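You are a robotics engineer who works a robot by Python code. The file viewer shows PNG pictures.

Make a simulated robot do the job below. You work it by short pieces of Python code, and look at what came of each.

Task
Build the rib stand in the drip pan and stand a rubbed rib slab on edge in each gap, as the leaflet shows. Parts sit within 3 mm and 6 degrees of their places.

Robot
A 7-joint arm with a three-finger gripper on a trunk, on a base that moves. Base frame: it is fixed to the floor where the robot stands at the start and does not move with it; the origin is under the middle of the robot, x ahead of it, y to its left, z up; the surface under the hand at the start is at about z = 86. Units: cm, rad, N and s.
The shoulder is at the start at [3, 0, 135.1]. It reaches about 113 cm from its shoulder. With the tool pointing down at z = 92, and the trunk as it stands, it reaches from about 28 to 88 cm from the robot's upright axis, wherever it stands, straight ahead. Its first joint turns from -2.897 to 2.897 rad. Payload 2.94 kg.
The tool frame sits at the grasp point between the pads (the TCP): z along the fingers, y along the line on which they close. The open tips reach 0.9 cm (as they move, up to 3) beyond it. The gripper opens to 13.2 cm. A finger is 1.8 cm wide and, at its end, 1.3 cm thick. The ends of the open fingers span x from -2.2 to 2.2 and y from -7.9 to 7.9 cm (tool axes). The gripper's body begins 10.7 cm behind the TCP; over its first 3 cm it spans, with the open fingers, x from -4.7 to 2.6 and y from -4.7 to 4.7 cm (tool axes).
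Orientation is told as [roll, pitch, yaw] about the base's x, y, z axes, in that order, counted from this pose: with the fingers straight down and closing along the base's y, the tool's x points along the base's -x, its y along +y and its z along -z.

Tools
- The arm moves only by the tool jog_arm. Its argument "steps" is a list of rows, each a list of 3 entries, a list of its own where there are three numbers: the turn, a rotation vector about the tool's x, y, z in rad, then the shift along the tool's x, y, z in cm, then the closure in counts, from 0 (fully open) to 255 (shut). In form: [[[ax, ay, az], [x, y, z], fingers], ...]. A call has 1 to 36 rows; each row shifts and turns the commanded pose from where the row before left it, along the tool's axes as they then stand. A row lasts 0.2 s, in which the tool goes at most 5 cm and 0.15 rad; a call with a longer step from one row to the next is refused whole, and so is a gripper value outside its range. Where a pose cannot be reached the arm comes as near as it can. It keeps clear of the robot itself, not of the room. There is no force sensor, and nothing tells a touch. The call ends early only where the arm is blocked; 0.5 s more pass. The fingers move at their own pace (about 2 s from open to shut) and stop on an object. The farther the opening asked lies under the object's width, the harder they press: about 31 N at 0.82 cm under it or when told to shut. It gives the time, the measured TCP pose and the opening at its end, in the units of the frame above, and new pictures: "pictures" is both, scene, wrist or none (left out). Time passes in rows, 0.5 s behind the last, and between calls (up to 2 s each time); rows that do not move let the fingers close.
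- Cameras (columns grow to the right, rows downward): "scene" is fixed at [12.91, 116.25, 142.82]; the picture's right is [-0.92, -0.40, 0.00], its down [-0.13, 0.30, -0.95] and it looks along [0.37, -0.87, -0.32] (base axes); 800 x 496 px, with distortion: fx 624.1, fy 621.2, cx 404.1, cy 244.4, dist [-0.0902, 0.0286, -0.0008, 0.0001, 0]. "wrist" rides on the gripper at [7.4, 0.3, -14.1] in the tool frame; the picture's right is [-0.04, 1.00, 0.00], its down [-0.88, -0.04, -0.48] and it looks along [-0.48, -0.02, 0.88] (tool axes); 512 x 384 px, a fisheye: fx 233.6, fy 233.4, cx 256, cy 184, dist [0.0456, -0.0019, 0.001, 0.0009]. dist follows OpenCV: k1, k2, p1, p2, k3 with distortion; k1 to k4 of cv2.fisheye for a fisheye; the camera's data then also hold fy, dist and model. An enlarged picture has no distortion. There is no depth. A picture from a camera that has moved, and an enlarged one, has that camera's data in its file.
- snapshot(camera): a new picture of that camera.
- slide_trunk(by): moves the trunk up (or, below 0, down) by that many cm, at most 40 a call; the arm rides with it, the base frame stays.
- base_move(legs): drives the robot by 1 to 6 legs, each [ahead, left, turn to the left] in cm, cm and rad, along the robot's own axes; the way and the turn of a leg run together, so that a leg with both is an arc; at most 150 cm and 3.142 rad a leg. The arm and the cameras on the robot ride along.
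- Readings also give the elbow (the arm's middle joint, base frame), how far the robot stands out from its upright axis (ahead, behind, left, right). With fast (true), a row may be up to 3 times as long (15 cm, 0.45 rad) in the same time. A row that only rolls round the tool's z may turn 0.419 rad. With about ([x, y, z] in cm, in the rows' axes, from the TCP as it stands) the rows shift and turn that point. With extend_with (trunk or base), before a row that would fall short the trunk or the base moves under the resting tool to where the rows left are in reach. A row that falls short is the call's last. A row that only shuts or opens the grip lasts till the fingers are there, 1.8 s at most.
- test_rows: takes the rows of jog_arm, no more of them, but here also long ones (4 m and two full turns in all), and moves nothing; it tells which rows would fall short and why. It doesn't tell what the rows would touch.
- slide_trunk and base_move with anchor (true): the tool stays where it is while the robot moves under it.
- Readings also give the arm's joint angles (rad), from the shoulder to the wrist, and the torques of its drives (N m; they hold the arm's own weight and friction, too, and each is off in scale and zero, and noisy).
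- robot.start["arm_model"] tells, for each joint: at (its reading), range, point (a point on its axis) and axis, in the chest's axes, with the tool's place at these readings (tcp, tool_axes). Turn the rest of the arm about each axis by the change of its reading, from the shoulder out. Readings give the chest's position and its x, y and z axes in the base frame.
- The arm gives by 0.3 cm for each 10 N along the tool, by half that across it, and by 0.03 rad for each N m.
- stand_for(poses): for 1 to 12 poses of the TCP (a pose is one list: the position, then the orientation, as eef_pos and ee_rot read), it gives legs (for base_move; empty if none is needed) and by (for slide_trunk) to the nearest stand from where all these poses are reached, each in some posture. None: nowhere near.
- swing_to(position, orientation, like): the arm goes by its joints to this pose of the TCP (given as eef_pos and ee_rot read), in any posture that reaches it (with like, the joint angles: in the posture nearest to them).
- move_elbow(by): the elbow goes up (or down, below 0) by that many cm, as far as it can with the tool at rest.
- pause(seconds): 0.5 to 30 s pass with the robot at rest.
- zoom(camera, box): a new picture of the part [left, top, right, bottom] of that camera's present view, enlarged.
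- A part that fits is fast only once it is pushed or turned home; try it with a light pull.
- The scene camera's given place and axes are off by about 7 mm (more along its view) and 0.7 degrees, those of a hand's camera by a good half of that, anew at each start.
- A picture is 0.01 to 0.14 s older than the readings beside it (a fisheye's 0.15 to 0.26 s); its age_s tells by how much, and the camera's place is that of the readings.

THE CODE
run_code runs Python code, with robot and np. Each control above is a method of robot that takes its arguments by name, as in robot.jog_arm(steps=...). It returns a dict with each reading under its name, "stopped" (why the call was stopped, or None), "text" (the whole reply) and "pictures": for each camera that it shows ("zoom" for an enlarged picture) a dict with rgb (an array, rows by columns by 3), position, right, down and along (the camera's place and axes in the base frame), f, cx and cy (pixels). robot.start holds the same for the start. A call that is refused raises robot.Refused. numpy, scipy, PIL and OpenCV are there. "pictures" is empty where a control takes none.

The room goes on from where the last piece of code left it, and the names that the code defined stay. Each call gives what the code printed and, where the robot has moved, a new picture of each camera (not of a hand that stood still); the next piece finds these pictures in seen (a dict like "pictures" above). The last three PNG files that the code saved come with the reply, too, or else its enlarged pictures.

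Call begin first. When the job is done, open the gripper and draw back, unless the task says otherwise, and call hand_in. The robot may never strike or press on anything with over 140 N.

Request:
begin()

```text
The code runs in /workdir/runs/start0.
t: 0.0
eef_pos: [43.86, -30.57, 115.48]
ee_rot: [0.001, 0.001, 0.0]
grip_width: 13.17
joint angles: [0.644, 0.136, 0.571, 1.733, 0.002, 0.698, -0.646]
joint torques: [-0.5, -29.64, -12.68, -10.35, -0.32, 0.09, -0.21]
elbow: [19.71, -12.43, 171.67]
trunk travel left (down, up): [-41.5, 12.5]
robot x, y, heading: [0.26, 0.13, 0.003]
stands out: [50.6, 27.0, 27.0, 39.4]
chest position: [0.56, -0.06, 135.05]
chest axes: [[1.0, 0.0, -0.0035], [0.0, 1.0, 0.0013], [0.0035, -0.0013, 1.0]]
at 0 s; pictures: scene, wrist
```

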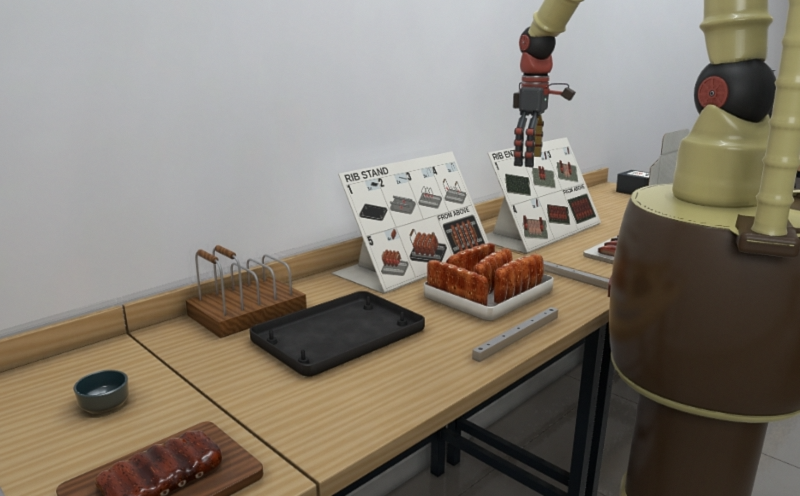

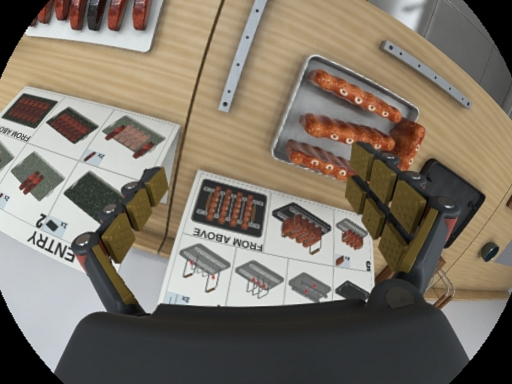

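```python
import numpy as np, cv2
from PIL import Image
print({k:(v if k not in('pictures','text') else '...') for k,v in robot.start.items()})
for k,v in robot.start['pictures'].items():
    print(k,{a:b for a,b in v.items() if a!='rgb'})
r=robot.zoom(camera='scene',box=[330,145,500,295])
Image.fromarray(r['pictures']['zoom']['rgb']).save('a.png')
print(r['text'])
print({a:b for a,b in r['pictures']['zoom'].items() if a!='rgb'}, r['pictures']['zoom']['rgb'].shape)
r=robot.zoom(camera='scene',box=[170,230,440,390])
Image.fromarray(r['pictures']['zoom']['rgb']).save('b.png')
r=robot.zoom(camera='scene',box=[410,220,630,370])
Image.fromarray(r['pictures']['zoom']['rgb']).save('c.png')
```

```text
{'stopped': None, 'text': '...', 't': 0.0, 'eef_pos': [43.86, -30.57, 115.48], 'ee_rot': [0.001, 0.001, 0.0], 'grip_width': 13.17, 'joint angles': [0.644, 0.136, 0.571, 1.733, 0.002, 0.698, -0.646], 'joint torques': [-0.5, -29.64, -12.68, -10.35, -0.32, 0.09, -0.21], 'elbow': [19.71, -12.43, 171.67], 'trunk travel left (down, up)': [-41.5, 12.5], 'robot x, y, heading': [0.26, 0.13, 0.003], 'stands out': [50.6, 27.0, 27.0, 39.4], 'chest position': [0.56, -0.06, 135.05], 'chest axes': [[1.0, 0.0, -0.0035], [0.0, 1.0, 0.0013], [0.0035, -0.0013, 1.0]], 'pictures': '...', 'arm_model': {'at': [0.6449, 0.13701, 0.57142, 1.73276, 0.00192, 0.69813, -0.6463], 'range': [[-2.86234, 2.86234], [-1.46608, 2.05949], [-0.45379, 1.65806], [0.03491, 2.56563], [-2.86234, 2.86234], [-2.00713, 2.00713], [-3.00197, 3.00197]], 'point': [[2.59, 0.15, -17.68], [2.53, 0.17, 0.12], [4.89, -1.63, 22.28], [18.99, -12.26, 36.62], [28.36, -19.29, 29.24], [42.89, -30.2, 7.84], [42.93, -30.21, 0.84]], 'axis': [[0.0035, -0.0013, -1.0], [0.6011, 0.7992, 0.0011], [0.6011, 0.7992, 0.0011], [0.6011, 0.7992, 0.0011], [0.5178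, -0.3884, -0.7623], [0.6022, 0.7983, 0.0023], [0.0061, -0.0017, -1.0]], 'slides': [False, False, False, False, False, False, False], 'tcp': [43.05, -30.24, -18.96], 'tool_axes': [[-1.0, 0.0, -0.0061], [0.0, 1.0, -0.0017], [0.0061, -0.0017, -1.0]]}}
scene {'position': array([ 12.91, 116.25, 142.82]), 'right': array([-0.9184, -0.3957,  0.    ]), 'down': array([-0.1285,  0.2982, -0.9458]), 'along': array([ 0.3743, -0.8686, -0.3247]), 'f': 624.1, 'cx': 404.1, 'cy': 244.4, 'fy': 621.2, 'dist': array([-0.0902,  0.0286, -0.0008,  0.0001,  0.    ]), 'model': 'radial', 'age_s': 0.101}
wrist {'position': array([ 36.65, -30.28, 129.57]), 'right': array([0.0433, 0.9991, 0.0026]), 'down': array([ 0.8796, -0.0394,  0.474 ]), 'along': array([ 0.4736, -0.0182, -0.8805]), 'f': 233.6, 'cx': 256.0, 'cy': 184.0, 'fy': 233.4, 'dist': array([ 0.0456, -0.0019,  0.001 ,  0.0009]), 'model': 'fisheye', 'age_s': 0.213}
3.30 times; it has an f, cx and cy of its own
{'position': array([ 12.91, 116.25, 142.82]), 'right': array([-0.9184, -0.3957,  0.    ]), 'down': array([-0.1285,  0.2982, -0.9458]), 'along': array([ 0.3743, -0.8686, -0.3247]), 'f': 2059.3, 'cx': 363.6, 'cy': 330.7, 'age_s': 0.101} (499, 800, 3)
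at 0 s; pictures: a.png, b.png, c.png
```

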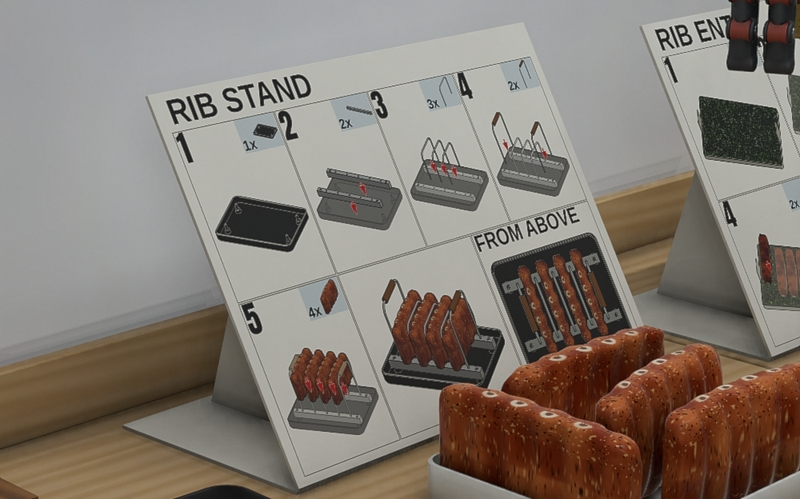

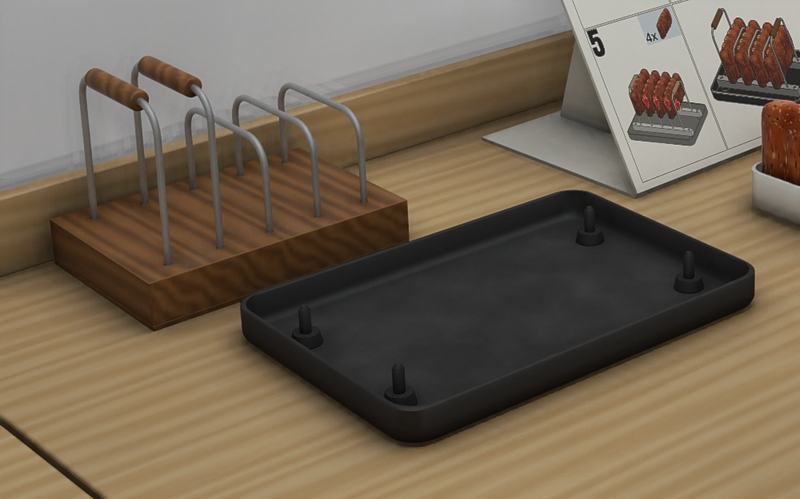

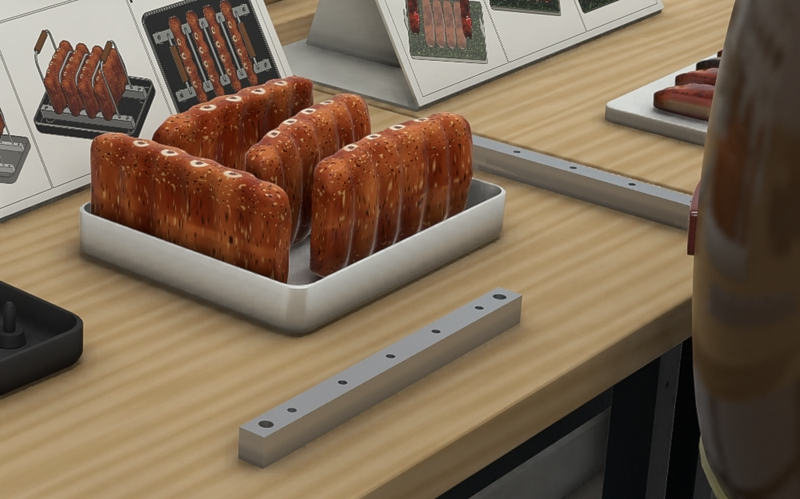

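```python
def Z(cam,box,name):
    r=robot.zoom(camera=cam,box=box)
    p=r['pictures']['zoom']
    Image.fromarray(p['rgb']).save(name)
    return p
Z('scene',[340,155,470,235],'a.png')
Z('scene',[360,200,495,285],'b.png')
Z('wrist',[160,160,380,320],'c.png')
```

```text
at 0 s; pictures: a.png, b.png, c.png
```

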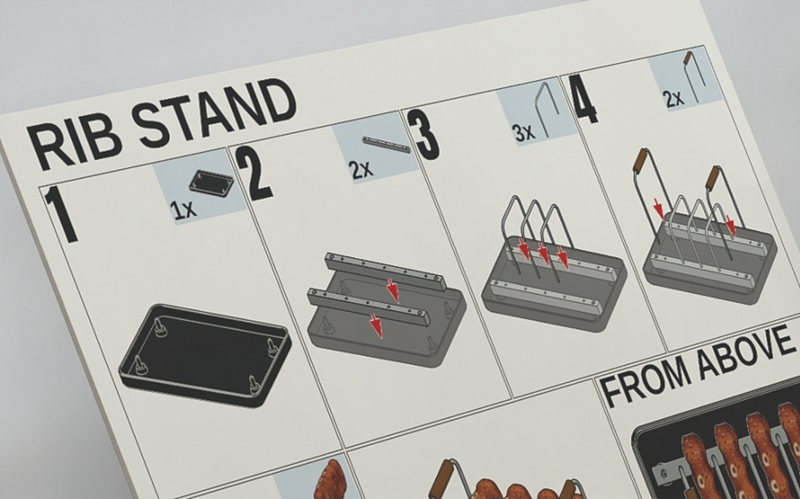

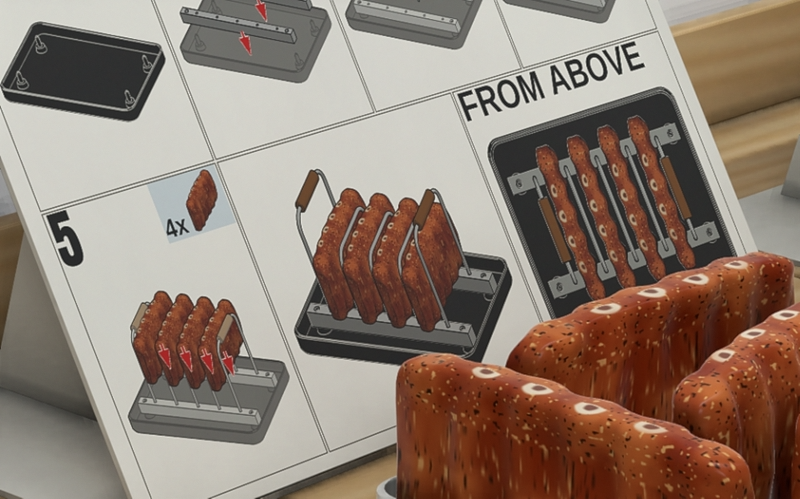

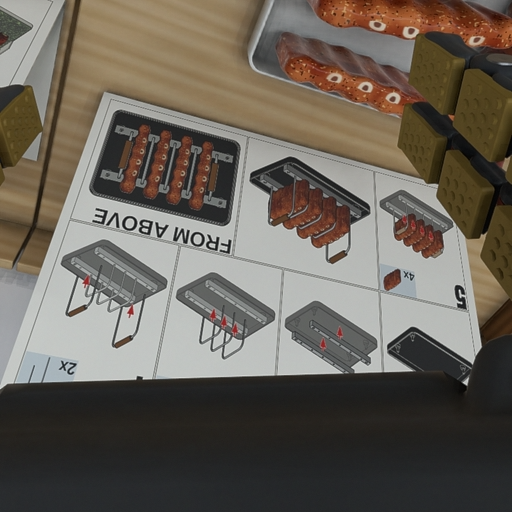

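```python
from scipy.spatial.transform import Rotation as Rot
from scipy.optimize import least_squares
np.set_printoptions(precision=3,suppress=True,linewidth=160)
def camR(p): return np.array([p['right'],p['down'],p['along']]).T
def ray(p,uv):
    uv=np.array(uv,float).reshape(-1,1,2)
    K=np.array([[p['f'],0,p['cx']],[0,p.get('fy',p['f']),p['cy']],[0,0,1]])
    m=p.get('model')
    if m=='fisheye':
        q=(uv.reshape(-1,2)-[K[0,2],K[1,2]])/[K[0,0],K[1,1]]
        td=np.linalg.norm(q,axis=1); th=td.copy(); k=p['dist']
        for _ in range(20):
            f=th*(1+k[0]*th**2+k[1]*th**4+k[2]*th**6+k[3]*th**8)-td
            df=1+3*k[0]*th**2+5*k[1]*th**4+7*k[2]*th**6+9*k[3]*th**8
            th-=f/df
        d=np.c_[q/np.maximum(td,1e-9)[:,None]*np.sin(th)[:,None],np.cos(th)]
    else:
        n=cv2.undistortPoints(uv,K,np.array(p['dist']) if m else None).reshape(-1,2)
        d=np.c_[n,np.ones(len(n))]
    d=d@camR(p).T
    return d/np.linalg.norm(d,axis=1)[:,None]
def bp(p,uv,z):
    d=ray(p,uv); o=np.array(p['position'])
    return o+d*((z-o[2])/d[:,2])[:,None]
def proj(p,P):
    P=np.array(P,float).reshape(-1,3)
    c=(P-np.array(p['position']))@np.linalg.inv(camR(p)).T
    m=p.get('model'); fx=p['f']; fy=p.get('fy',fx)
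    if m=='fisheye':
        r=np.linalg.norm(c[:,:2],axis=1); th=np.arctan2(r,c[:,2]);k=p['dist']
        td=th*(1+k[0]*th**2+k[1]*th**4+k[2]*th**6+k[3]*th**8)
        n=c[:,:2]/np.maximum(r,1e-9)[:,None]*td[:,None]
    else:
        n=c[:,:2]/c[:,2:]
        if m:
            k1,k2,p1,p2,k3=p['dist']; x,y=n.T; r2=x*x+y*y; g=1+k1*r2+k2*r2**2+k3*r2**3
            n=np.c_[x*g+2*p1*x*y+p2*(r2+2*x*x),y*g+p1*(r2+2*y*y)+2*p2*x*y]
    return n*[fx,fy]+[p['cx'],p['cy']]
def tri(obs):
    A=np.zeros((3,3));b=np.zeros(3)
    for p,uv in obs:
        d=ray(p,uv)[0];M=np.eye(3)-np.outer(d,d);A+=M;b+=M@np.array(p['position'])
    X=np.linalg.solve(A,b)
    return X,[np.linalg.norm(proj(p,X)[0]-uv) for p,uv in obs]
S=robot.start['pictures']['scene'];W=robot.start['pictures']['wrist']
print('pan corners',bp(S,[[250,328],[362,292],[425,320],[305,364]],88.5))
print('posts',bp(S,[[272,339],[304,360],[367,307],[401,324]],87))
print('block',bp(S,[[186,302],[221,323],[305,295]],90))
print('rail1',bp(S,[[476,350],[554,310]],87.6), bp(W,[[386,43],[469,104]],87.6))
print('rail2',bp(S,[[548,265],[608,281]],87.6), bp(W,[[225,108],[260,0]],87.6))
print('tray',bp(S,[[424,285],[490,309],[554,278]],89), bp(W,[[308,55],[272,157],[420,115]],89))
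print('table edge',bp(S,[[318,480],[608,315],[130,330]],86))
print('leaflet',bp(S,[[332,272],[385,292]],86),tri([(S,[385,292]),(W,[372,200])]))
print(tri([(S,[554,310]),(W,[386,43])]),tri([(S,[476,350]),(W,[469,104])]))
print(robot.start['arm_model'])
```

```text
pan corners [[83.099 28.744 88.5  ]
 [71.223  4.262 88.5  ]
 [53.382 11.868 88.5  ]
 [65.966 36.296 88.5  ]]
posts [[78.301 28.476 87.   ]
 [68.356 32.933 87.   ]
 [68.178  7.98  87.   ]
 [58.253 12.602 87.   ]]
block [[100.659  26.76   90.   ]
 [ 87.576  31.694  90.   ]
 [ 79.931  13.605  90.   ]]
rail1 [[40.867 18.175 87.6  ]
 [30.916 -4.839 87.6  ]] [[31.208 -6.305 87.6  ]
 [40.746 18.103 87.6  ]]
rail2 [[ 37.28  -31.051  87.6  ]
 [ 22.131 -25.963  87.6  ]] [[ 43.528 -36.022  87.6  ]
 [ 24.888 -29.     87.6  ]]
tray [[ 59.774  -3.728  89.   ]
 [ 42.675   2.839  89.   ]
 [ 33.728 -19.368  89.   ]] [[ 34.639 -21.48   89.   ]
 [ 52.883 -27.887  89.   ]
 [ 44.262   2.342  89.   ]]
table edge [[ 50.305  58.662  86.   ]
 [ 20.282 -10.248  86.   ]
 [108.169  35.613  86.   ]]
leaflet [[86.467 -9.156 86.   ]
 [69.064 -2.99  86.   ]] (array([67.749, -2.715, 85.366]), [np.float64(6.121823264231163), np.float64(5.675084359605636)])
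(array([31.114, -6.003, 87.066]), [np.float64(0.12029277678451902), np.float64(0.13224098795811934)]) (array([40.81 , 18.155, 87.578]), [np.float64(0.34712605828738685), np.float64(0.274850407614549)])
{'at': [0.6449, 0.13701, 0.57142, 1.73276, 0.00192, 0.69813, -0.6463], 'range': [[-2.86234, 2.86234], [-1.46608, 2.05949], [-0.45379, 1.65806], [0.03491, 2.56563], [-2.86234, 2.86234], [-2.00713, 2.00713], [-3.00197, 3.00197]], 'point': [[2.59, 0.15, -17.68], [2.53, 0.17, 0.12], [4.89, -1.63, 22.28], [18.99, -12.26, 36.62], [28.36, -19.29, 29.24], [42.89, -30.2, 7.84], [42.93, -30.21, 0.84]], 'axis': [[0.0035, -0.0013, -1.0], [0.6011, 0.7992, 0.0011], [0.6011, 0.7992, 0.0011], [0.6011, 0.7992, 0.0011], [0.5178, -0.3884, -0.7623], [0.6022, 0.7983, 0.0023], [0.0061, -0.0017, -1.0]], 'slides': [False, False, False, False, False, False, False], 'tcp': [43.05, -30.24, -18.96], 'tool_axes': [[-1.0, 0.0, -0.0061], [0.0, 1.0, -0.0017], [0.0061, -0.0017, -1.0]]}
at 0 s; pictures: none, as the robot has not moved
```

```python
R0=np.diag([-1.,1,-1])
def RPY(rpy): return Rot.from_euler('xyz',rpy).as_matrix()@R0
def toRPY(R): return Rot.from_matrix(R@R0).as_euler('xyz')
class St: pass
st=St(); st.r=robot.start; st.g=0
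def cur(): return np.array(st.r['eef_pos']),RPY(st.r['ee_rot'])
st.cp,st.cR=cur()
def rows_to(p0,Ra,p1,Rb,g,step=3.0,ang=0.12,n=None):
    rv=Rot.from_matrix(Ra.T@Rb).as_rotvec()
    if n is None: n=max(1,int(np.ceil(np.linalg.norm(p1-p0)/step)),int(np.ceil(np.linalg.norm(rv)/ang)))
    rows=[];R=Ra.copy();d=(p1-p0)/n
    for i in range(n):
        rows.append([list(map(float,rv/n)),list(map(float,R.T@d)),int(g)])
        R=R@Rot.from_rotvec(rv/n).as_matrix()
    return rows
def brief(r):
    print('t',r['t'],'pos',r['eef_pos'],'rot',r['ee_rot'],'w',r['grip_width'],'stopped',r['stopped'])
def jog(rows,quiet=False,**kw):
    for i in range(0,len(rows),36):
        r=robot.jog_arm(steps=rows[i:i+36],**kw); st.r=r
        if r['stopped']: print('STOP',r['text']); break
    if not quiet: brief(r)
    return r
def goto(p,rpy=None,g=None,step=3.0,ang=0.12,hold=1,quiet=False,R=None):
    p0,Ra=cur()
    Rb=R if R is not None else (Ra if rpy is None else RPY(rpy))
    if g is not None: st.g=g
    rows=rows_to(p0,Ra,np.array(p,float),Rb,st.g,step,ang)+[[[0,0,0],[0,0,0],int(st.g)]]*hold
    return jog(rows,quiet)
p0,Ra=cur()
print('cam in tool',Ra.T@(W['position']-p0), Ra.T@camR(W))
print(robot.test_rows(steps=rows_to(p0,Ra,np.array([66,21,116.]),RPY([0,0,-0.41]),0,step=4))['text'])
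goto([62,-2,117],[0,0,-0.2])
r=goto([64,22,115],[0,0,-0.41]);print(r['text'])
```

```text
cam in tool [  7.224   0.304 -14.082] [[-0.043 -0.879 -0.474]
 [ 0.999 -0.039 -0.019]
 [-0.002 -0.475  0.88 ]]
every row is in reach
t 3.9 pos [61.87, -1.97, 117.32] rot [0.0, -0.004, -0.199] w 13.17 stopped None
t 6.4 pos [63.83, 22.07, 115.0] rot [0.0, 0.006, -0.408] w 13.17 stopped None
t: 6.4
eef_pos: [63.83, 22.07, 115.0]
ee_rot: [0.0, 0.006, -0.408]
grip_width: 13.17
joint angles: [-0.346, 0.445, 0.459, 1.367, 0.005, 0.867, 0.75]
joint torques: [-0.56, -39.39, -14.91, -12.89, -0.08, -0.2, -0.25]
elbow: [30.89, 10.07, 165.91]
joints allow a turn about the tool's z of: [2.094, -3.665]
trunk travel left (down, up): [-41.5, 12.5]
robot x, y, heading: [0.26, 0.13, 0.003]
stands out: [70.2, 27.0, 30.9, 27.0]
chest position: [0.65, 0.31, 135.02]
chest axes: [[1.0, 0.0, -0.0052], [0.0, 1.0, -0.0022], [0.0052, 0.0022, 1.0]]
at 6 s; pictures: scene, wrist
```

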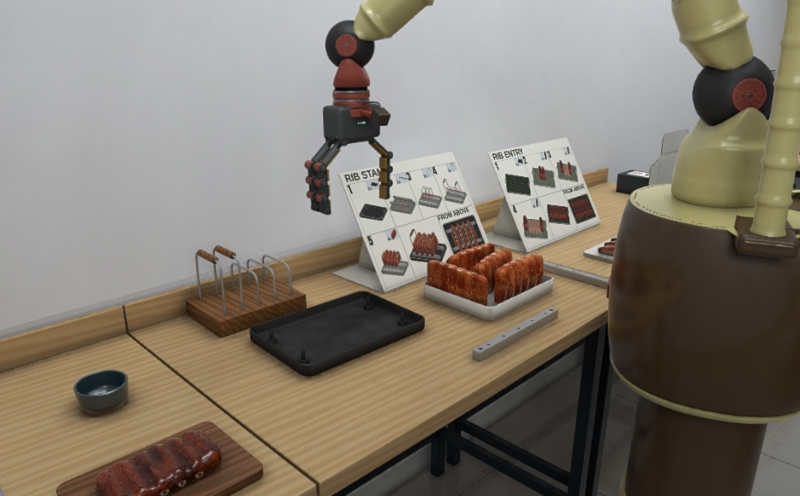

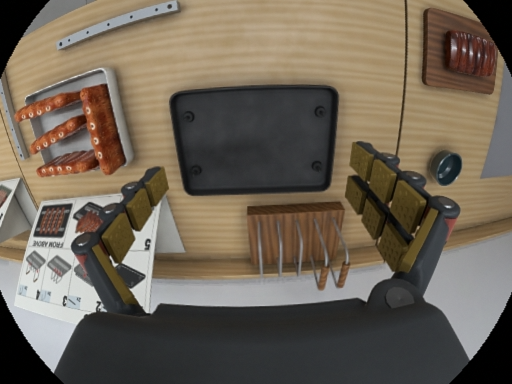

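```python
def camtool(p):
    p0,Ra=cur()
    return Ra.T@(p['position']-p0), Ra.T@camR(p)
print(camtool(seen['wrist']))
print({a:b for a,b in seen['wrist'].items() if a!='rgb'})
a=Z('wrist',[160,70,350,212],'a.png')
print({k:b for k,b in a.items() if k!='rgb'},a['rgb'].shape)
b=Z('wrist',[235,190,365,300],'b.png')
print({k:b for k,b in b.items() if k!='rgb'},b['rgb'].shape)
c=Z('scene',[290,90,410,220],'c.png')
r=robot.pause(seconds=0.5);print(r['text'])
r=robot.snapshot(camera='wrist');print(r['text'],r.keys())
print({a:b for a,b in r['pictures']['wrist'].items() if a!='rgb'})
```

```text
(array([  7.263,   0.274, -14.197]), array([[-0.043, -0.878, -0.476],
       [ 0.999, -0.038, -0.021],
       [ 0.   , -0.476,  0.879]]))
{'position': array([ 57.35,  25.17, 129.24]), 'right': array([ 0.436,  0.9  , -0.001]), 'down': array([ 0.794, -0.384,  0.471]), 'along': array([ 0.424, -0.206, -0.882]), 'f': 233.6, 'cx': 256.0, 'cy': 184.0, 'fy': 233.4, 'dist': array([ 0.046, -0.002,  0.001,  0.001]), 'model': 'fisheye', 'age_s': 0.214}
{'position': array([ 57.35,  25.17, 129.24]), 'right': array([ 0.436,  0.9  , -0.001]), 'down': array([ 0.794, -0.384,  0.471]), 'along': array([ 0.424, -0.206, -0.882]), 'f': 555.0, 'cx': 258.7, 'cy': 374.6, 'age_s': 0.214} (512, 512, 3)
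{'position': array([ 57.35,  25.17, 129.24]), 'right': array([ 0.436,  0.9  , -0.001]), 'down': array([ 0.794, -0.384,  0.471]), 'along': array([ 0.424, -0.206, -0.882]), 'f': 803.1, 'cx': 77.8, 'cy': 14.3, 'age_s': 0.214} (512, 512, 3)
t: 6.9
eef_pos: [63.91, 22.11, 115.09]
ee_rot: [-0.001, 0.004, -0.406]
grip_width: 13.17
joint angles: [-0.346, 0.447, 0.459, 1.367, 0.003, 0.869, 0.752]
joint torques: [1.05, -40.33, -14.35, -12.23, -0.16, -0.23, -0.31]
elbow: [30.89, 10.07, 165.91]
trunk travel left (down, up): [-41.5, 12.5]
robot x, y, heading: [0.26, 0.13, 0.003]
stands out: [70.2, 27.0, 31.0, 27.0]
chest position: [0.7, 0.27, 135.0]
chest axes: [[1.0, 0.0, -0.0053], [-0.0001, 1.0, -0.0027], [0.0053, 0.0027, 1.0]]
taken dict_keys(['stopped', 'text', 'taken', 'pictures'])
{'position': array([ 57.35,  25.39, 129.19]), 'right': array([ 0.436,  0.9  , -0.004]), 'down': array([ 0.795, -0.383,  0.47 ]), 'along': array([ 0.422, -0.208, -0.882]), 'f': 233.6, 'cx': 256.0, 'cy': 184.0, 'fy': 233.4, 'dist': array([ 0.046, -0.002,  0.001,  0.001]), 'model': 'fisheye', 'age_s': 0.223}
at 7 s; pictures: scene, wrist, a.png, b.png, c.png
```

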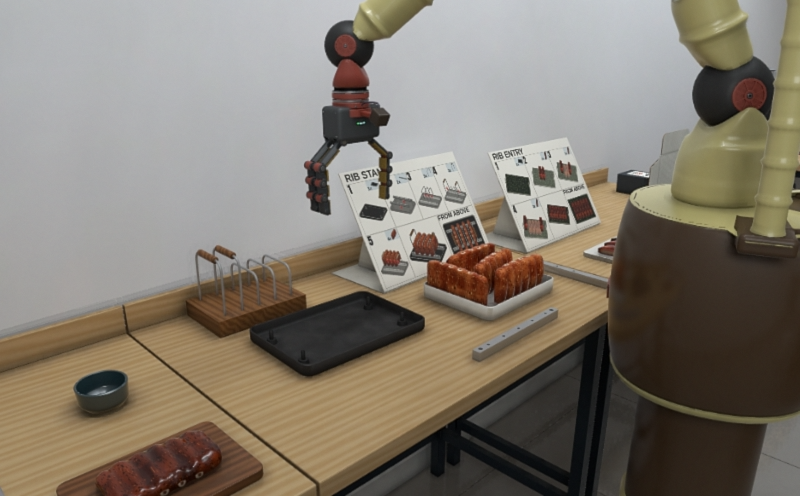

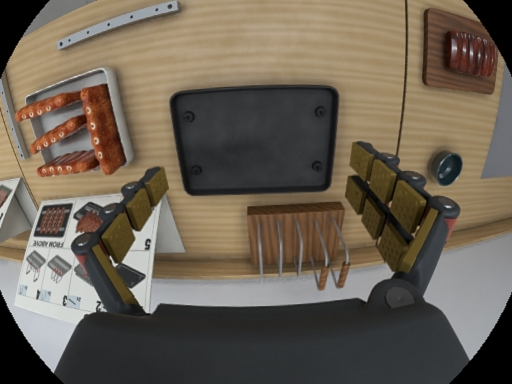

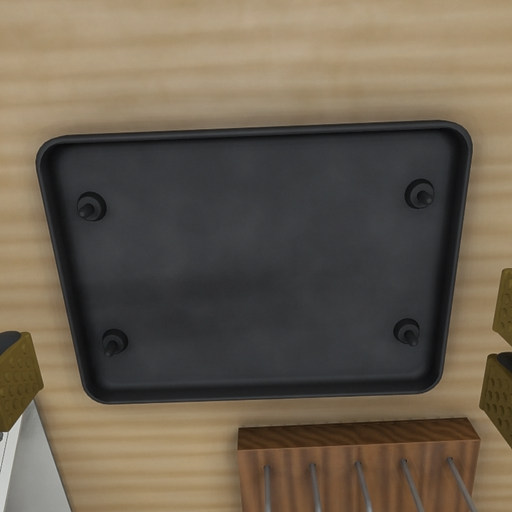

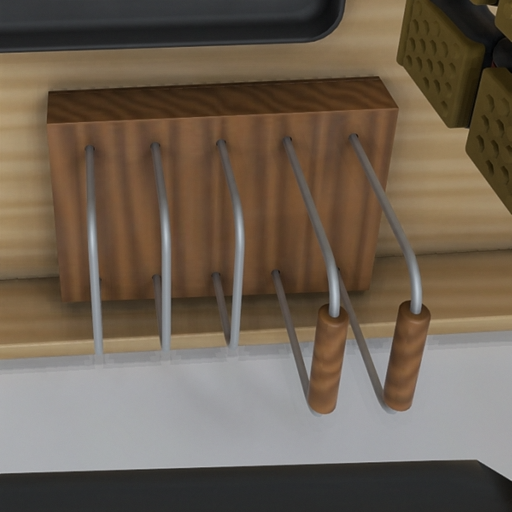

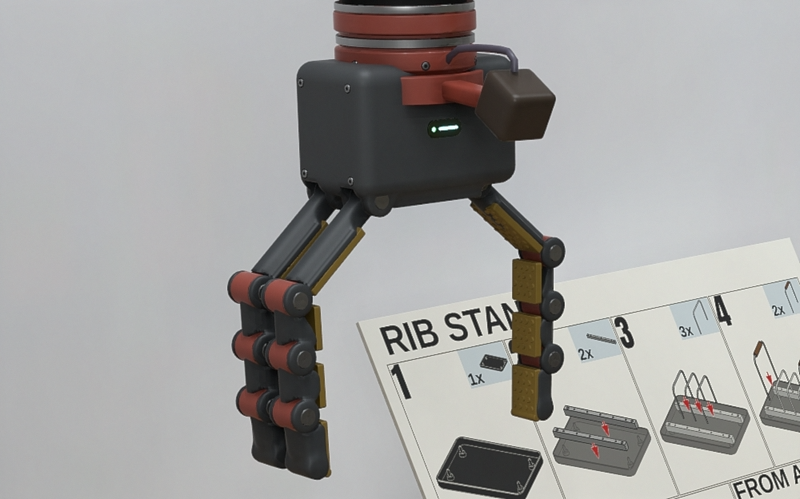

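```python
def grip(g,n=1,quiet=False):
    st.g=g
    return jog([[[0,0,0],[0,0,0],int(g)]]*n,quiet)
ims=[];GP={}
for g in [0,128,190,215,235,255]:
    r=grip(g,3)
    p=robot.zoom(camera='scene',box=[300,130,410,240])['pictures']['zoom']
    w=robot.snapshot(camera='wrist')['pictures']['wrist']
    GP[g]=(r,p,w)
    ims.append(p['rgb'][:,150:650])
Image.fromarray(np.vstack([np.hstack(ims[:3]),np.hstack(ims[3:])])).save('a.png')
Image.fromarray(np.vstack([np.hstack([GP[g][2]['rgb'] for g in [0,128,190]]),np.hstack([GP[g][2]['rgb'] for g in [215,235,255]])])).save('b.png')
print({k:b for k,b in p.items() if k!='rgb'})
```

```text
t 7.6 pos [63.91, 22.11, 115.08] rot [-0.001, 0.004, -0.406] w 13.17 stopped None
t 9.4 pos [63.85, 22.07, 115.07] rot [0.001, 0.001, -0.407] w 6.56 stopped None
t 11.0 pos [63.9, 22.13, 115.1] rot [-0.001, 0.001, -0.407] w 3.38 stopped None
t 12.4 pos [63.85, 22.17, 115.11] rot [-0.004, -0.001, -0.406] w 2.03 stopped None
t 13.6 pos [63.83, 22.14, 115.11] rot [-0.004, 0.001, -0.406] w 1.04 stopped None
t 14.8 pos [63.87, 22.18, 115.13] rot [-0.006, 0.001, -0.406] w 0.0 stopped None
{'position': array([ 12.91, 116.25, 142.82]), 'right': array([-0.918, -0.396,  0.   ]), 'down': array([-0.129,  0.298, -0.946]), 'along': array([ 0.374, -0.869, -0.325]), 'f': 2802.5, 'cx': 621.5, 'cy': 518.8, 'age_s': 0.091}
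at 15 s; pictures: scene, wrist, a.png, b.png
```

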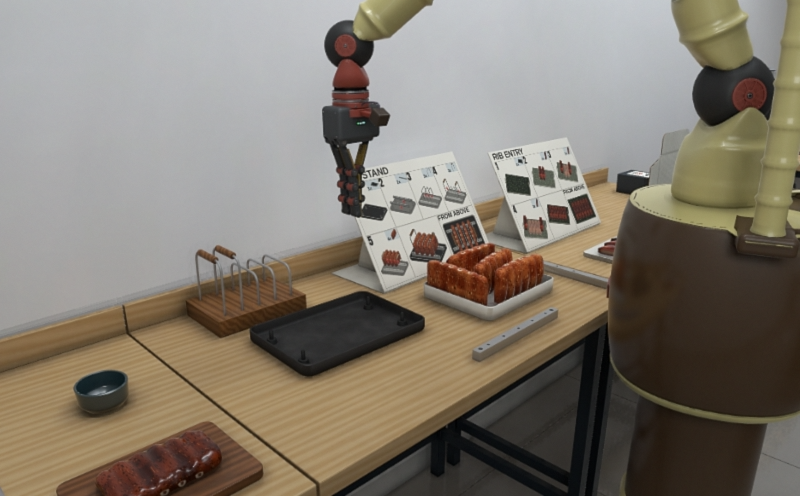

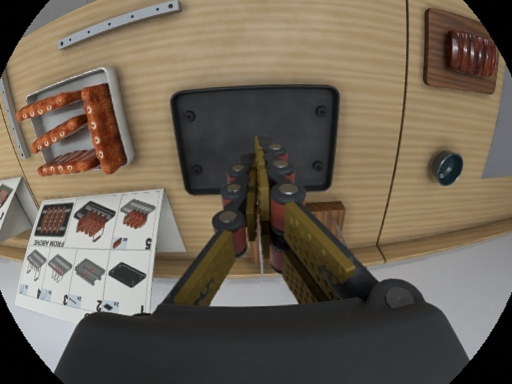

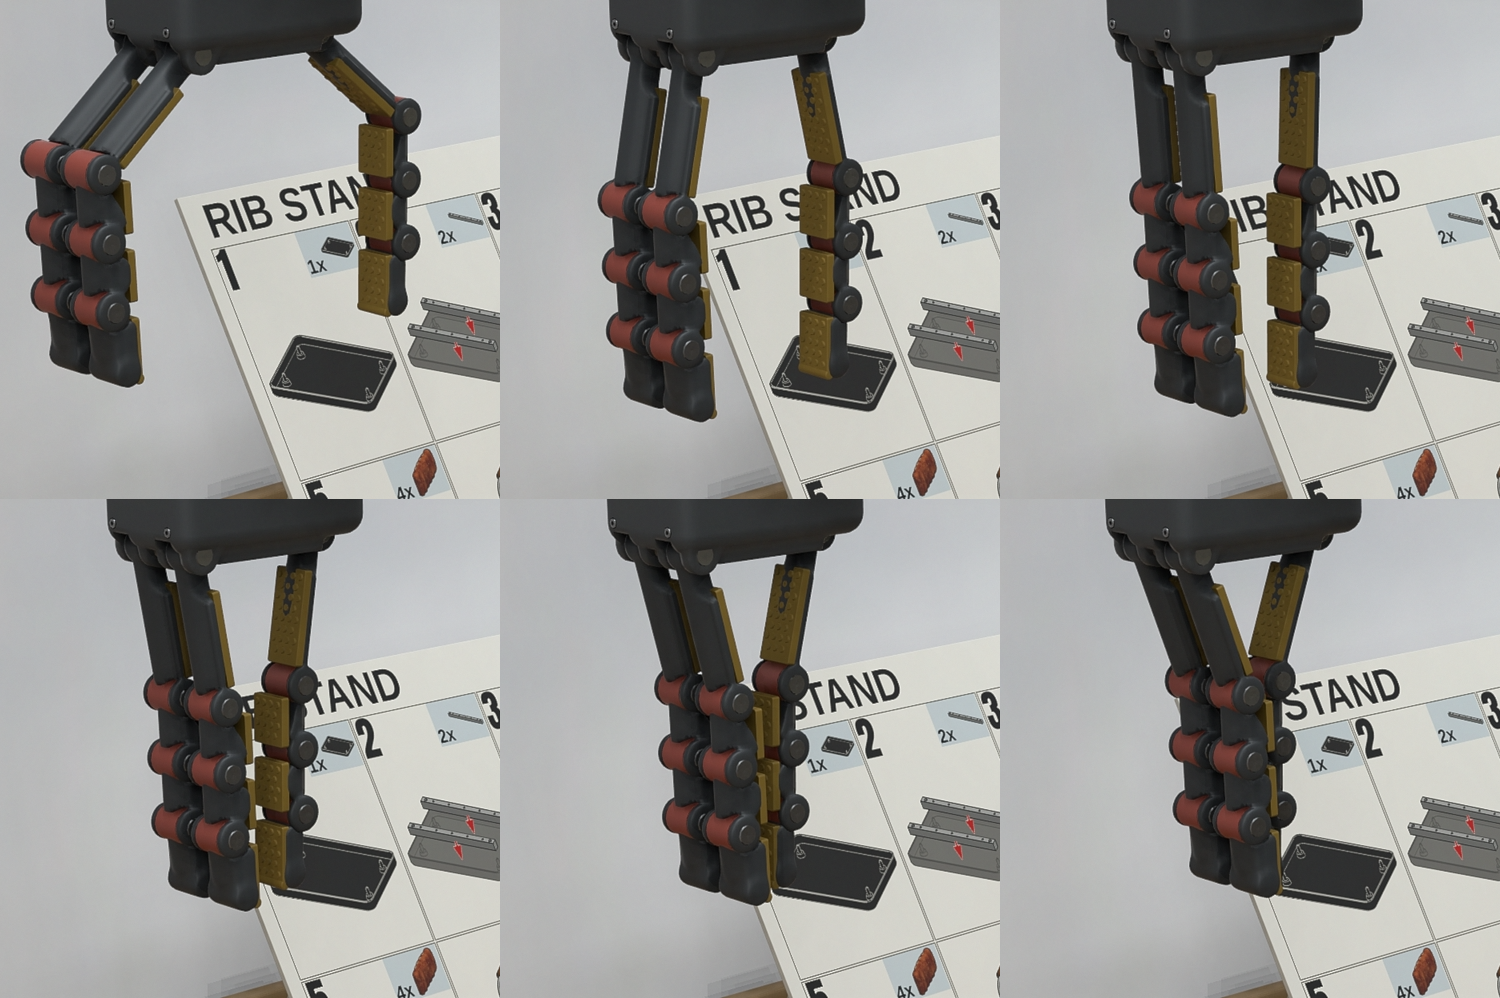

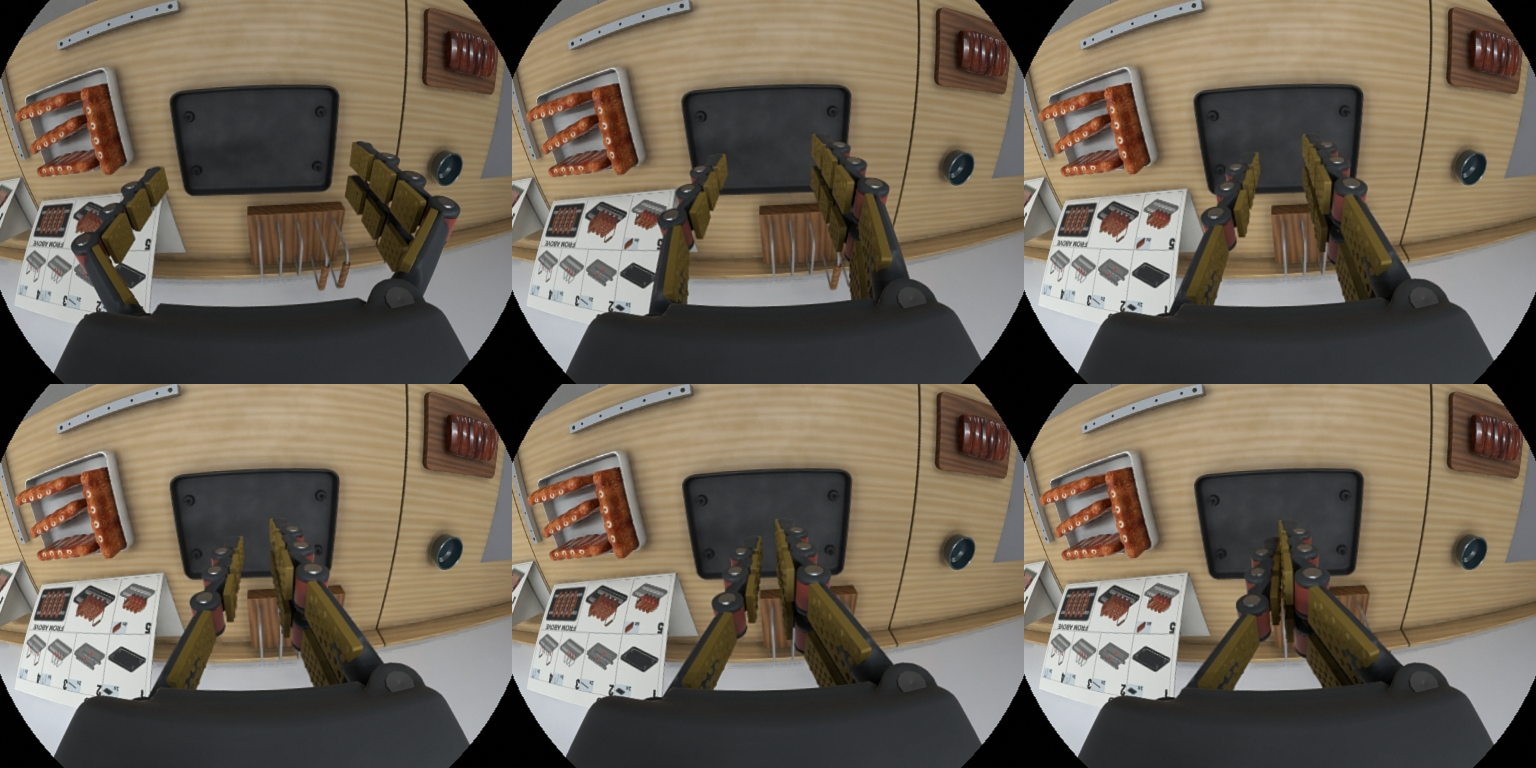

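```python
import time
grip(0,1)
VIEWS=[]
def view(boxes=(),tag=''):
    t0=time.time()
    w=robot.snapshot(camera='wrist')['pictures']['wrist']
    zs=[robot.zoom(camera='wrist',box=[int(round(x)) for x in b])['pictures']['zoom'] for b in boxes]
    v=dict(w=w,z=zs,r=st.r,tag=tag); VIEWS.append(v)
    return v
def box_at(p,P,half=32,W=512,H=384):
    u,v=proj(p,P)[0]
    u=np.clip(u,half,W-half);v=np.clip(v,half,H-half)
    return [u-half,v-half,u+half,v+half]
def tile(ims,name,cols=3,scale=1):
    ims=[i['rgb'] if isinstance(i,dict) else i for i in ims]
    h=max(i.shape[0] for i in ims);w=max(i.shape[1] for i in ims)
    rows=(len(ims)+cols-1)//cols
    out=np.zeros((rows*h,min(cols,len(ims))*w,3),np.uint8)
    for k,i in enumerate(ims): out[k//cols*h:k//cols*h+i.shape[0],k%cols*w:k%cols*w+i.shape[1]]=i
    if scale!=1: out=cv2.resize(out,None,fx=scale,fy=scale,interpolation=cv2.INTER_AREA if scale<1 else cv2.INTER_CUBIC)
    Image.fromarray(out).save(name)
pegs=bp(a,[[91,206],[419,193],[115,341],[407,331]],87.2);print(pegs, np.linalg.norm(pegs[0]-pegs[1]),np.linalg.norm(pegs[0]-pegs[2]))
goto([63,22,104],[0,0,-0.41],hold=3)
t0=time.time()
w=robot.snapshot(camera='wrist')['pictures']['wrist']
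v=view([box_at(w,P+[0,0,0.7],28) for P in pegs])
print(time.time()-t0,[(z['f'],z['cx'],z['cy']) for z in v['z']])
tile([ (255*(z['rgb']/255.)**0.6).astype(np.uint8) for z in v['z']],'a.png',2)
```

```text
t 17.0 pos [63.86, 22.16, 115.11] rot [0.001, 0.0, -0.407] w 13.19 stopped None
[[59.434 10.369 87.2  ]
 [69.104 32.471 87.2  ]
 [69.484  5.987 87.2  ]
 [79.2   28.142 87.2  ]] 24.12537039883461 10.963634148174314
t 18.8 pos [63.15, 22.18, 103.67] rot [-0.002, 0.002, -0.409] w 13.19 stopped None
10.59131932258606 [(1773.1, 969.3, 629.5), (1741.1, -465.0, 673.5), (1902.4, 882.4, 62.9), (1869.3, -430.8, 108.5)]
at 19 s; pictures: scene, wrist, a.png
```

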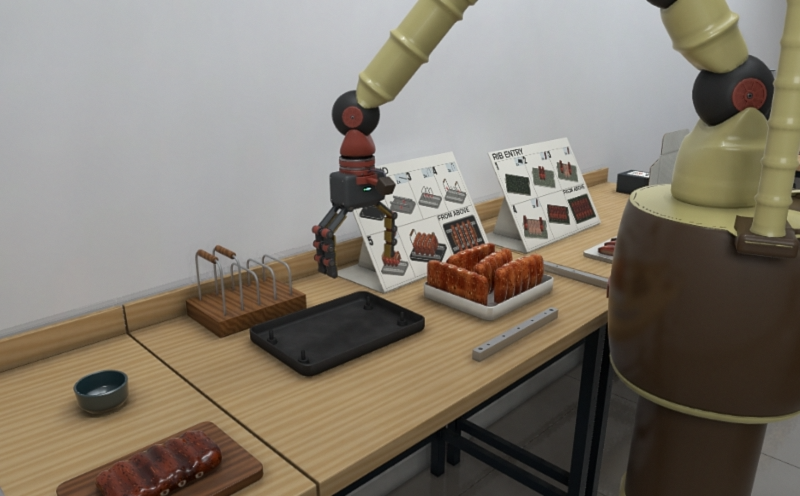

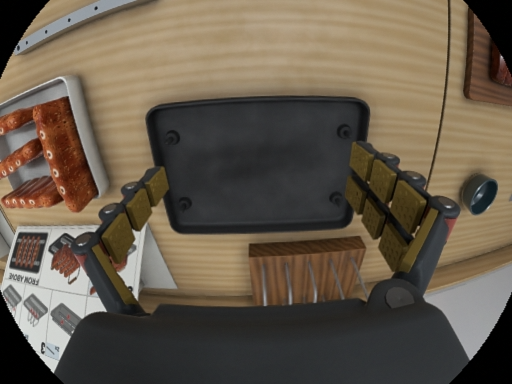

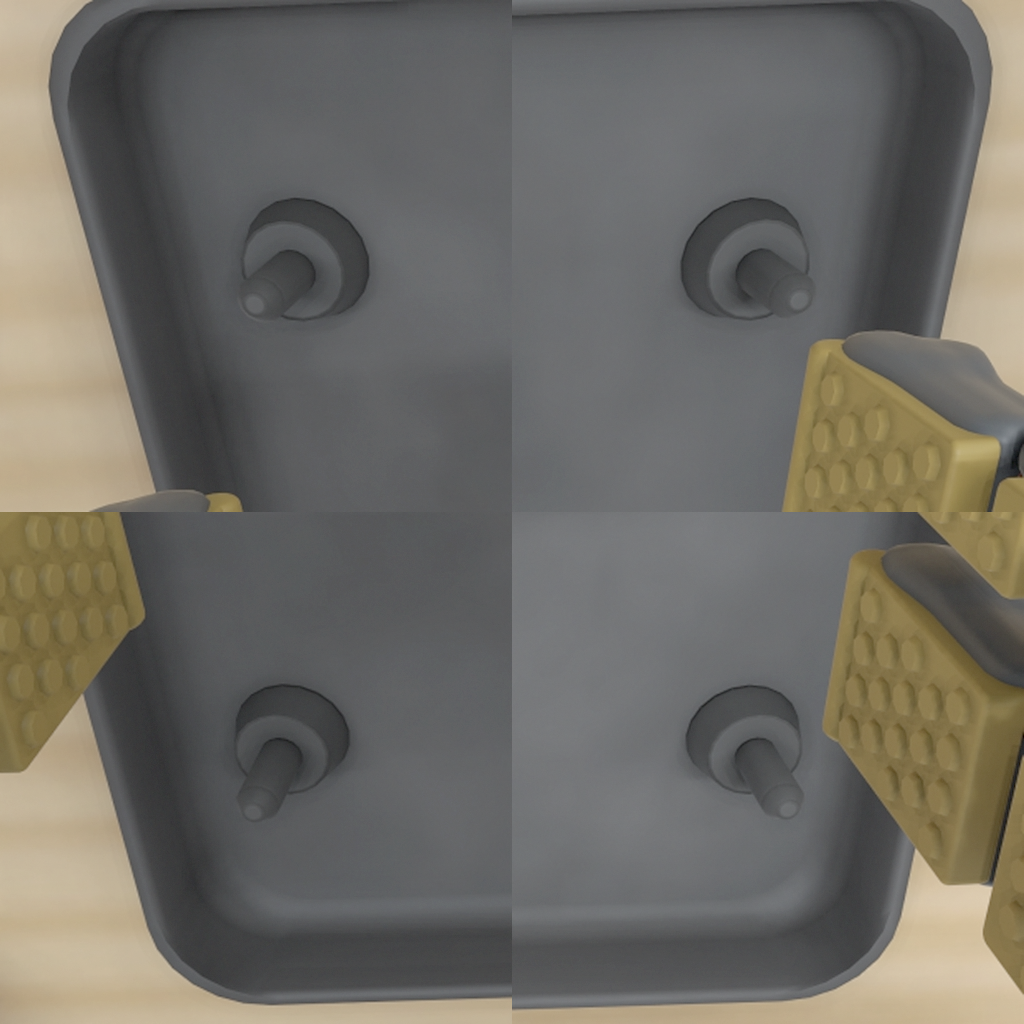

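```python
CAMT=np.array([7.3,0.3,-14.12]); CAMR=camtool(v['w'])[1]
PC=pegs.mean(0)
def lookpose(P,rpy,d,off=0.3):
    R=RPY(rpy)
    dirc=np.array([0,-np.sin(off),np.cos(off)])
    cam=np.array(P)-d*(R@CAMR@dirc)
    return cam-R@CAMT
def rp(yaw,roll=0,pitch=0):
    return toRPY(Rot.from_euler('z',yaw).as_matrix()@RPY([roll,pitch,0]))
plan=[(-0.41,0,0.35,36),(-0.41,0,-0.3,42),(-0.41,0.35,0,40),(-0.41,-0.35,0,42),(0.4,0,0,40),(1.16,0,0,42),(1.16,0.35,0,42),(1.16,-0.3,0,42),(1.16,0,0.35,42),(1.16,0,-0.25,46),(2.0,0,0,42),(2.7,0,0.1,42),(-1.2,0,0,40),(-1.98,0,0,42),(-1.98,0,0.3,42)]
U=np.array([np.cos(-0.41),np.sin(-0.41),0]);V=np.array([-U[1],U[0],0])
for y,ro,pi,d in plan:
    p=lookpose(PC,rp(y,ro,pi),d); print(y,ro,pi,p,'uv',round(p@U,1),round(p@V,1))
print('block',bp(b,[[90,147],[353,137],[339,273]],90)@np.c_[U,V])
print(tri([(S,[453,153]),(seen['wrist'],[0,0])])[0] if 0 else '')
```

```text
-0.41 0 0.35 [ 76.254  16.206 106.997] uv 63.5 45.3
-0.41 0 -0.3 [ 61.254  22.777 112.829] uv 47.1 45.3
-0.41 0.35 0 [ 65.475  11.531 110.804] uv 55.5 36.7
-0.41 -0.35 0 [ 72.262  28.117 112.63 ] uv 55.1 54.6
0.4 0 0 [ 68.894  19.086 112.321] uv 55.6 45.0
1.16 0 0 [ 68.946  18.497 114.283] uv 55.9 44.4
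1.16 0.35 0 [ 77.462  14.788 112.652] uv 65.1 44.4
1.16 -0.3 0 [ 61.609  21.693 113.064] uv 47.9 44.5
1.16 0 0.35 [ 72.674  27.058 112.925] uv 55.9 53.8
1.16 0 -0.25 [ 65.564  10.813 116.847] uv 55.8 36.1
2.0 0 0 [ 69.62   18.477 114.283] uv 56.5 44.7
2.7 0 0.1 [ 67.591  20.017 114.23 ] uv 54.0 45.3
-1.2 0 0 [ 69.162  19.658 112.321] uv 55.6 45.6
-1.98 0 0 [ 69.664  19.987 114.283] uv 55.9 46.1
-1.98 0 0.3 [ 66.465  12.611 113.318] uv 55.9 38.1
block [[72.659 45.431]
 [72.553 61.301]
 [83.807 61.716]]
at 19 s; pictures: none, as the robot has not moved
```

```python
def rect(p,C,half,res,ax=None):
    ax=np.array([[1,0,0],[0,1,0.]]) if ax is None else np.array(ax)
    hx,hy=(half,half) if np.isscalar(half) else half
    xs=np.arange(-round(hx/res),round(hx/res)+1)*res; ys=np.arange(-round(hy/res),round(hy/res)+1)*res
    X,Y=np.meshgrid(xs,ys)
    P=np.array(C)+X.reshape(-1,1)*ax[0]+Y.reshape(-1,1)*ax[1]
    uv=proj(p,P).astype(np.float32).reshape(X.shape+(2,))
    im=cv2.remap(p['rgb'],uv[...,0],uv[...,1],cv2.INTER_CUBIC)
    return im,lambda ij:np.array(C)+(ij[0]*res+xs[0])*ax[0]+(ij[1]*res+ys[0])*ax[1]
def disc(p,C,r,sign=1,half=0.9,res=0.01,ro=1.5,ax=None):
    im,f=rect(p,C,half+r*ro,res,ax)
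    g=np.log(im.astype(np.float32).mean(2)+5)
    n=int(r*ro/res);yy,xx=np.mgrid[-n:n+1,-n:n+1];rr=np.hypot(xx,yy)*res
    a=np.clip((r-rr)/res+0.5,0,1);b=np.clip((r*ro-rr)/res+0.5,0,1)-a
    k=(a-a.sum()/(a+b).sum()*(a+b)).astype(np.float32)
    m=(a+b).astype(np.float32)
    num=cv2.filter2D(g,-1,k); mu=cv2.filter2D(g,-1,m/m.sum()); var=cv2.filter2D(g*g,-1,m/m.sum())-mu*mu
    s=sign*num/np.sqrt((k*k).sum()*m.sum()*(np.maximum(var,0)+4e-4))
    s[:n]=-9;s[-n:]=-9;s[:,:n]=-9;s[:,-n:]=-9
    j,i=np.unravel_index(s.argmax(),s.shape)
    def sub(a,b,c): return 0 if min(a,c)<-5 else 0.5*(a-c)/(a-2*b+c)
    ij=(i+sub(*s[j,i-1:i+2]),j+sub(*s[j-1:j+2,i]))
    P=f(ij); vis=(255*(im/255.)**0.6).astype(np.uint8).copy()
    cv2.circle(vis,(int(round(ij[0]*16)),int(round(ij[1]*16))),int(r*ro/res*16),(255,0,0),1,cv2.LINE_AA,4)
    return proj(p,P)[0],float(s.max()),vis,P
tips=np.array([bp(z,uv,88.9)[0] for z,uv in zip(v['z'],[[255,303],[286,299],[254,298],[276,297]])]);print(tips,np.linalg.norm(tips[0]-tips[1]),np.linalg.norm(tips[0]-tips[2]))
def pegview():
    w=robot.snapshot(camera='wrist')['pictures']['wrist']
    zs=[robot.zoom(camera='wrist',box=[int(round(x)) for x in box_at(w,P,28)])['pictures']['zoom'] for P in tips]
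    v=dict(w=w,z=zs,r=st.r);VIEWS.append(v);return v
goto([64,21,110])
for y,ro,pi,d in plan[:8]:
    goto(lookpose(PC,rp(y,ro,pi),d),rp(y,ro,pi),hold=5)
    pegview()
vis=[]
for v in VIEWS:
    v['det']=[disc(z,P,0.17) for z,P in zip(v['z'],tips)]
    print([round(d[1],2) for d in v['det']]);vis+=[d[2] for d in v['det']]
tile(vis,'a.png',8,0.8)
```

```text
[[59.616 10.232 88.9  ]
 [69.529 32.832 88.9  ]
 [69.834  5.738 88.9  ]
 [79.72  28.361 88.9  ]] 24.678197014988132 11.16262235032111
t 20.0 pos [64.15, 20.9, 109.94] rot [0.0, 0.002, -0.407] w 13.19 stopped None
t 22.3 pos [76.14, 16.08, 107.04] rot [-0.002, 0.346, -0.412] w 13.19 stopped None
t 25.0 pos [61.11, 22.88, 113.02] rot [0.001, -0.292, -0.412] w 13.19 stopped None
t 27.1 pos [65.5, 11.3, 110.99] rot [0.347, -0.003, -0.412] w 13.19 stopped None
t 29.8 pos [72.33, 28.29, 112.54] rot [-0.349, -0.001, -0.409] w 13.19 stopped None
t 32.5 pos [68.98, 18.9, 112.44] rot [0.004, 0.0, 0.396] w 13.19 stopped None
t 35.0 pos [68.83, 18.71, 114.2] rot [0.004, 0.001, 1.165] w 13.19 stopped None
t 37.2 pos [77.44, 14.59, 112.66] rot [0.347, 0.002, 1.161] w 13.19 stopped None
t 39.7 pos [61.54, 21.97, 113.0] rot [-0.301, 0.0, 1.155] w 13.19 stopped None
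[0.86, 0.88, 0.85, 0.82]
[0.88, 0.84, 0.91, 0.89]
[0.83, 0.86, 0.84, 0.82]
[0.92, 0.89, 0.89, 0.86]
[0.91, 0.92, 0.87, 0.88]
[0.92, 0.9, 0.91, 0.87]
[0.91, 0.87, 0.91, 0.87]
[0.82, 0.74, 0.89, 0.78]
[0.91, 0.87, 0.88, 0.83]
at 40 s; pictures: scene, wrist, a.png
```

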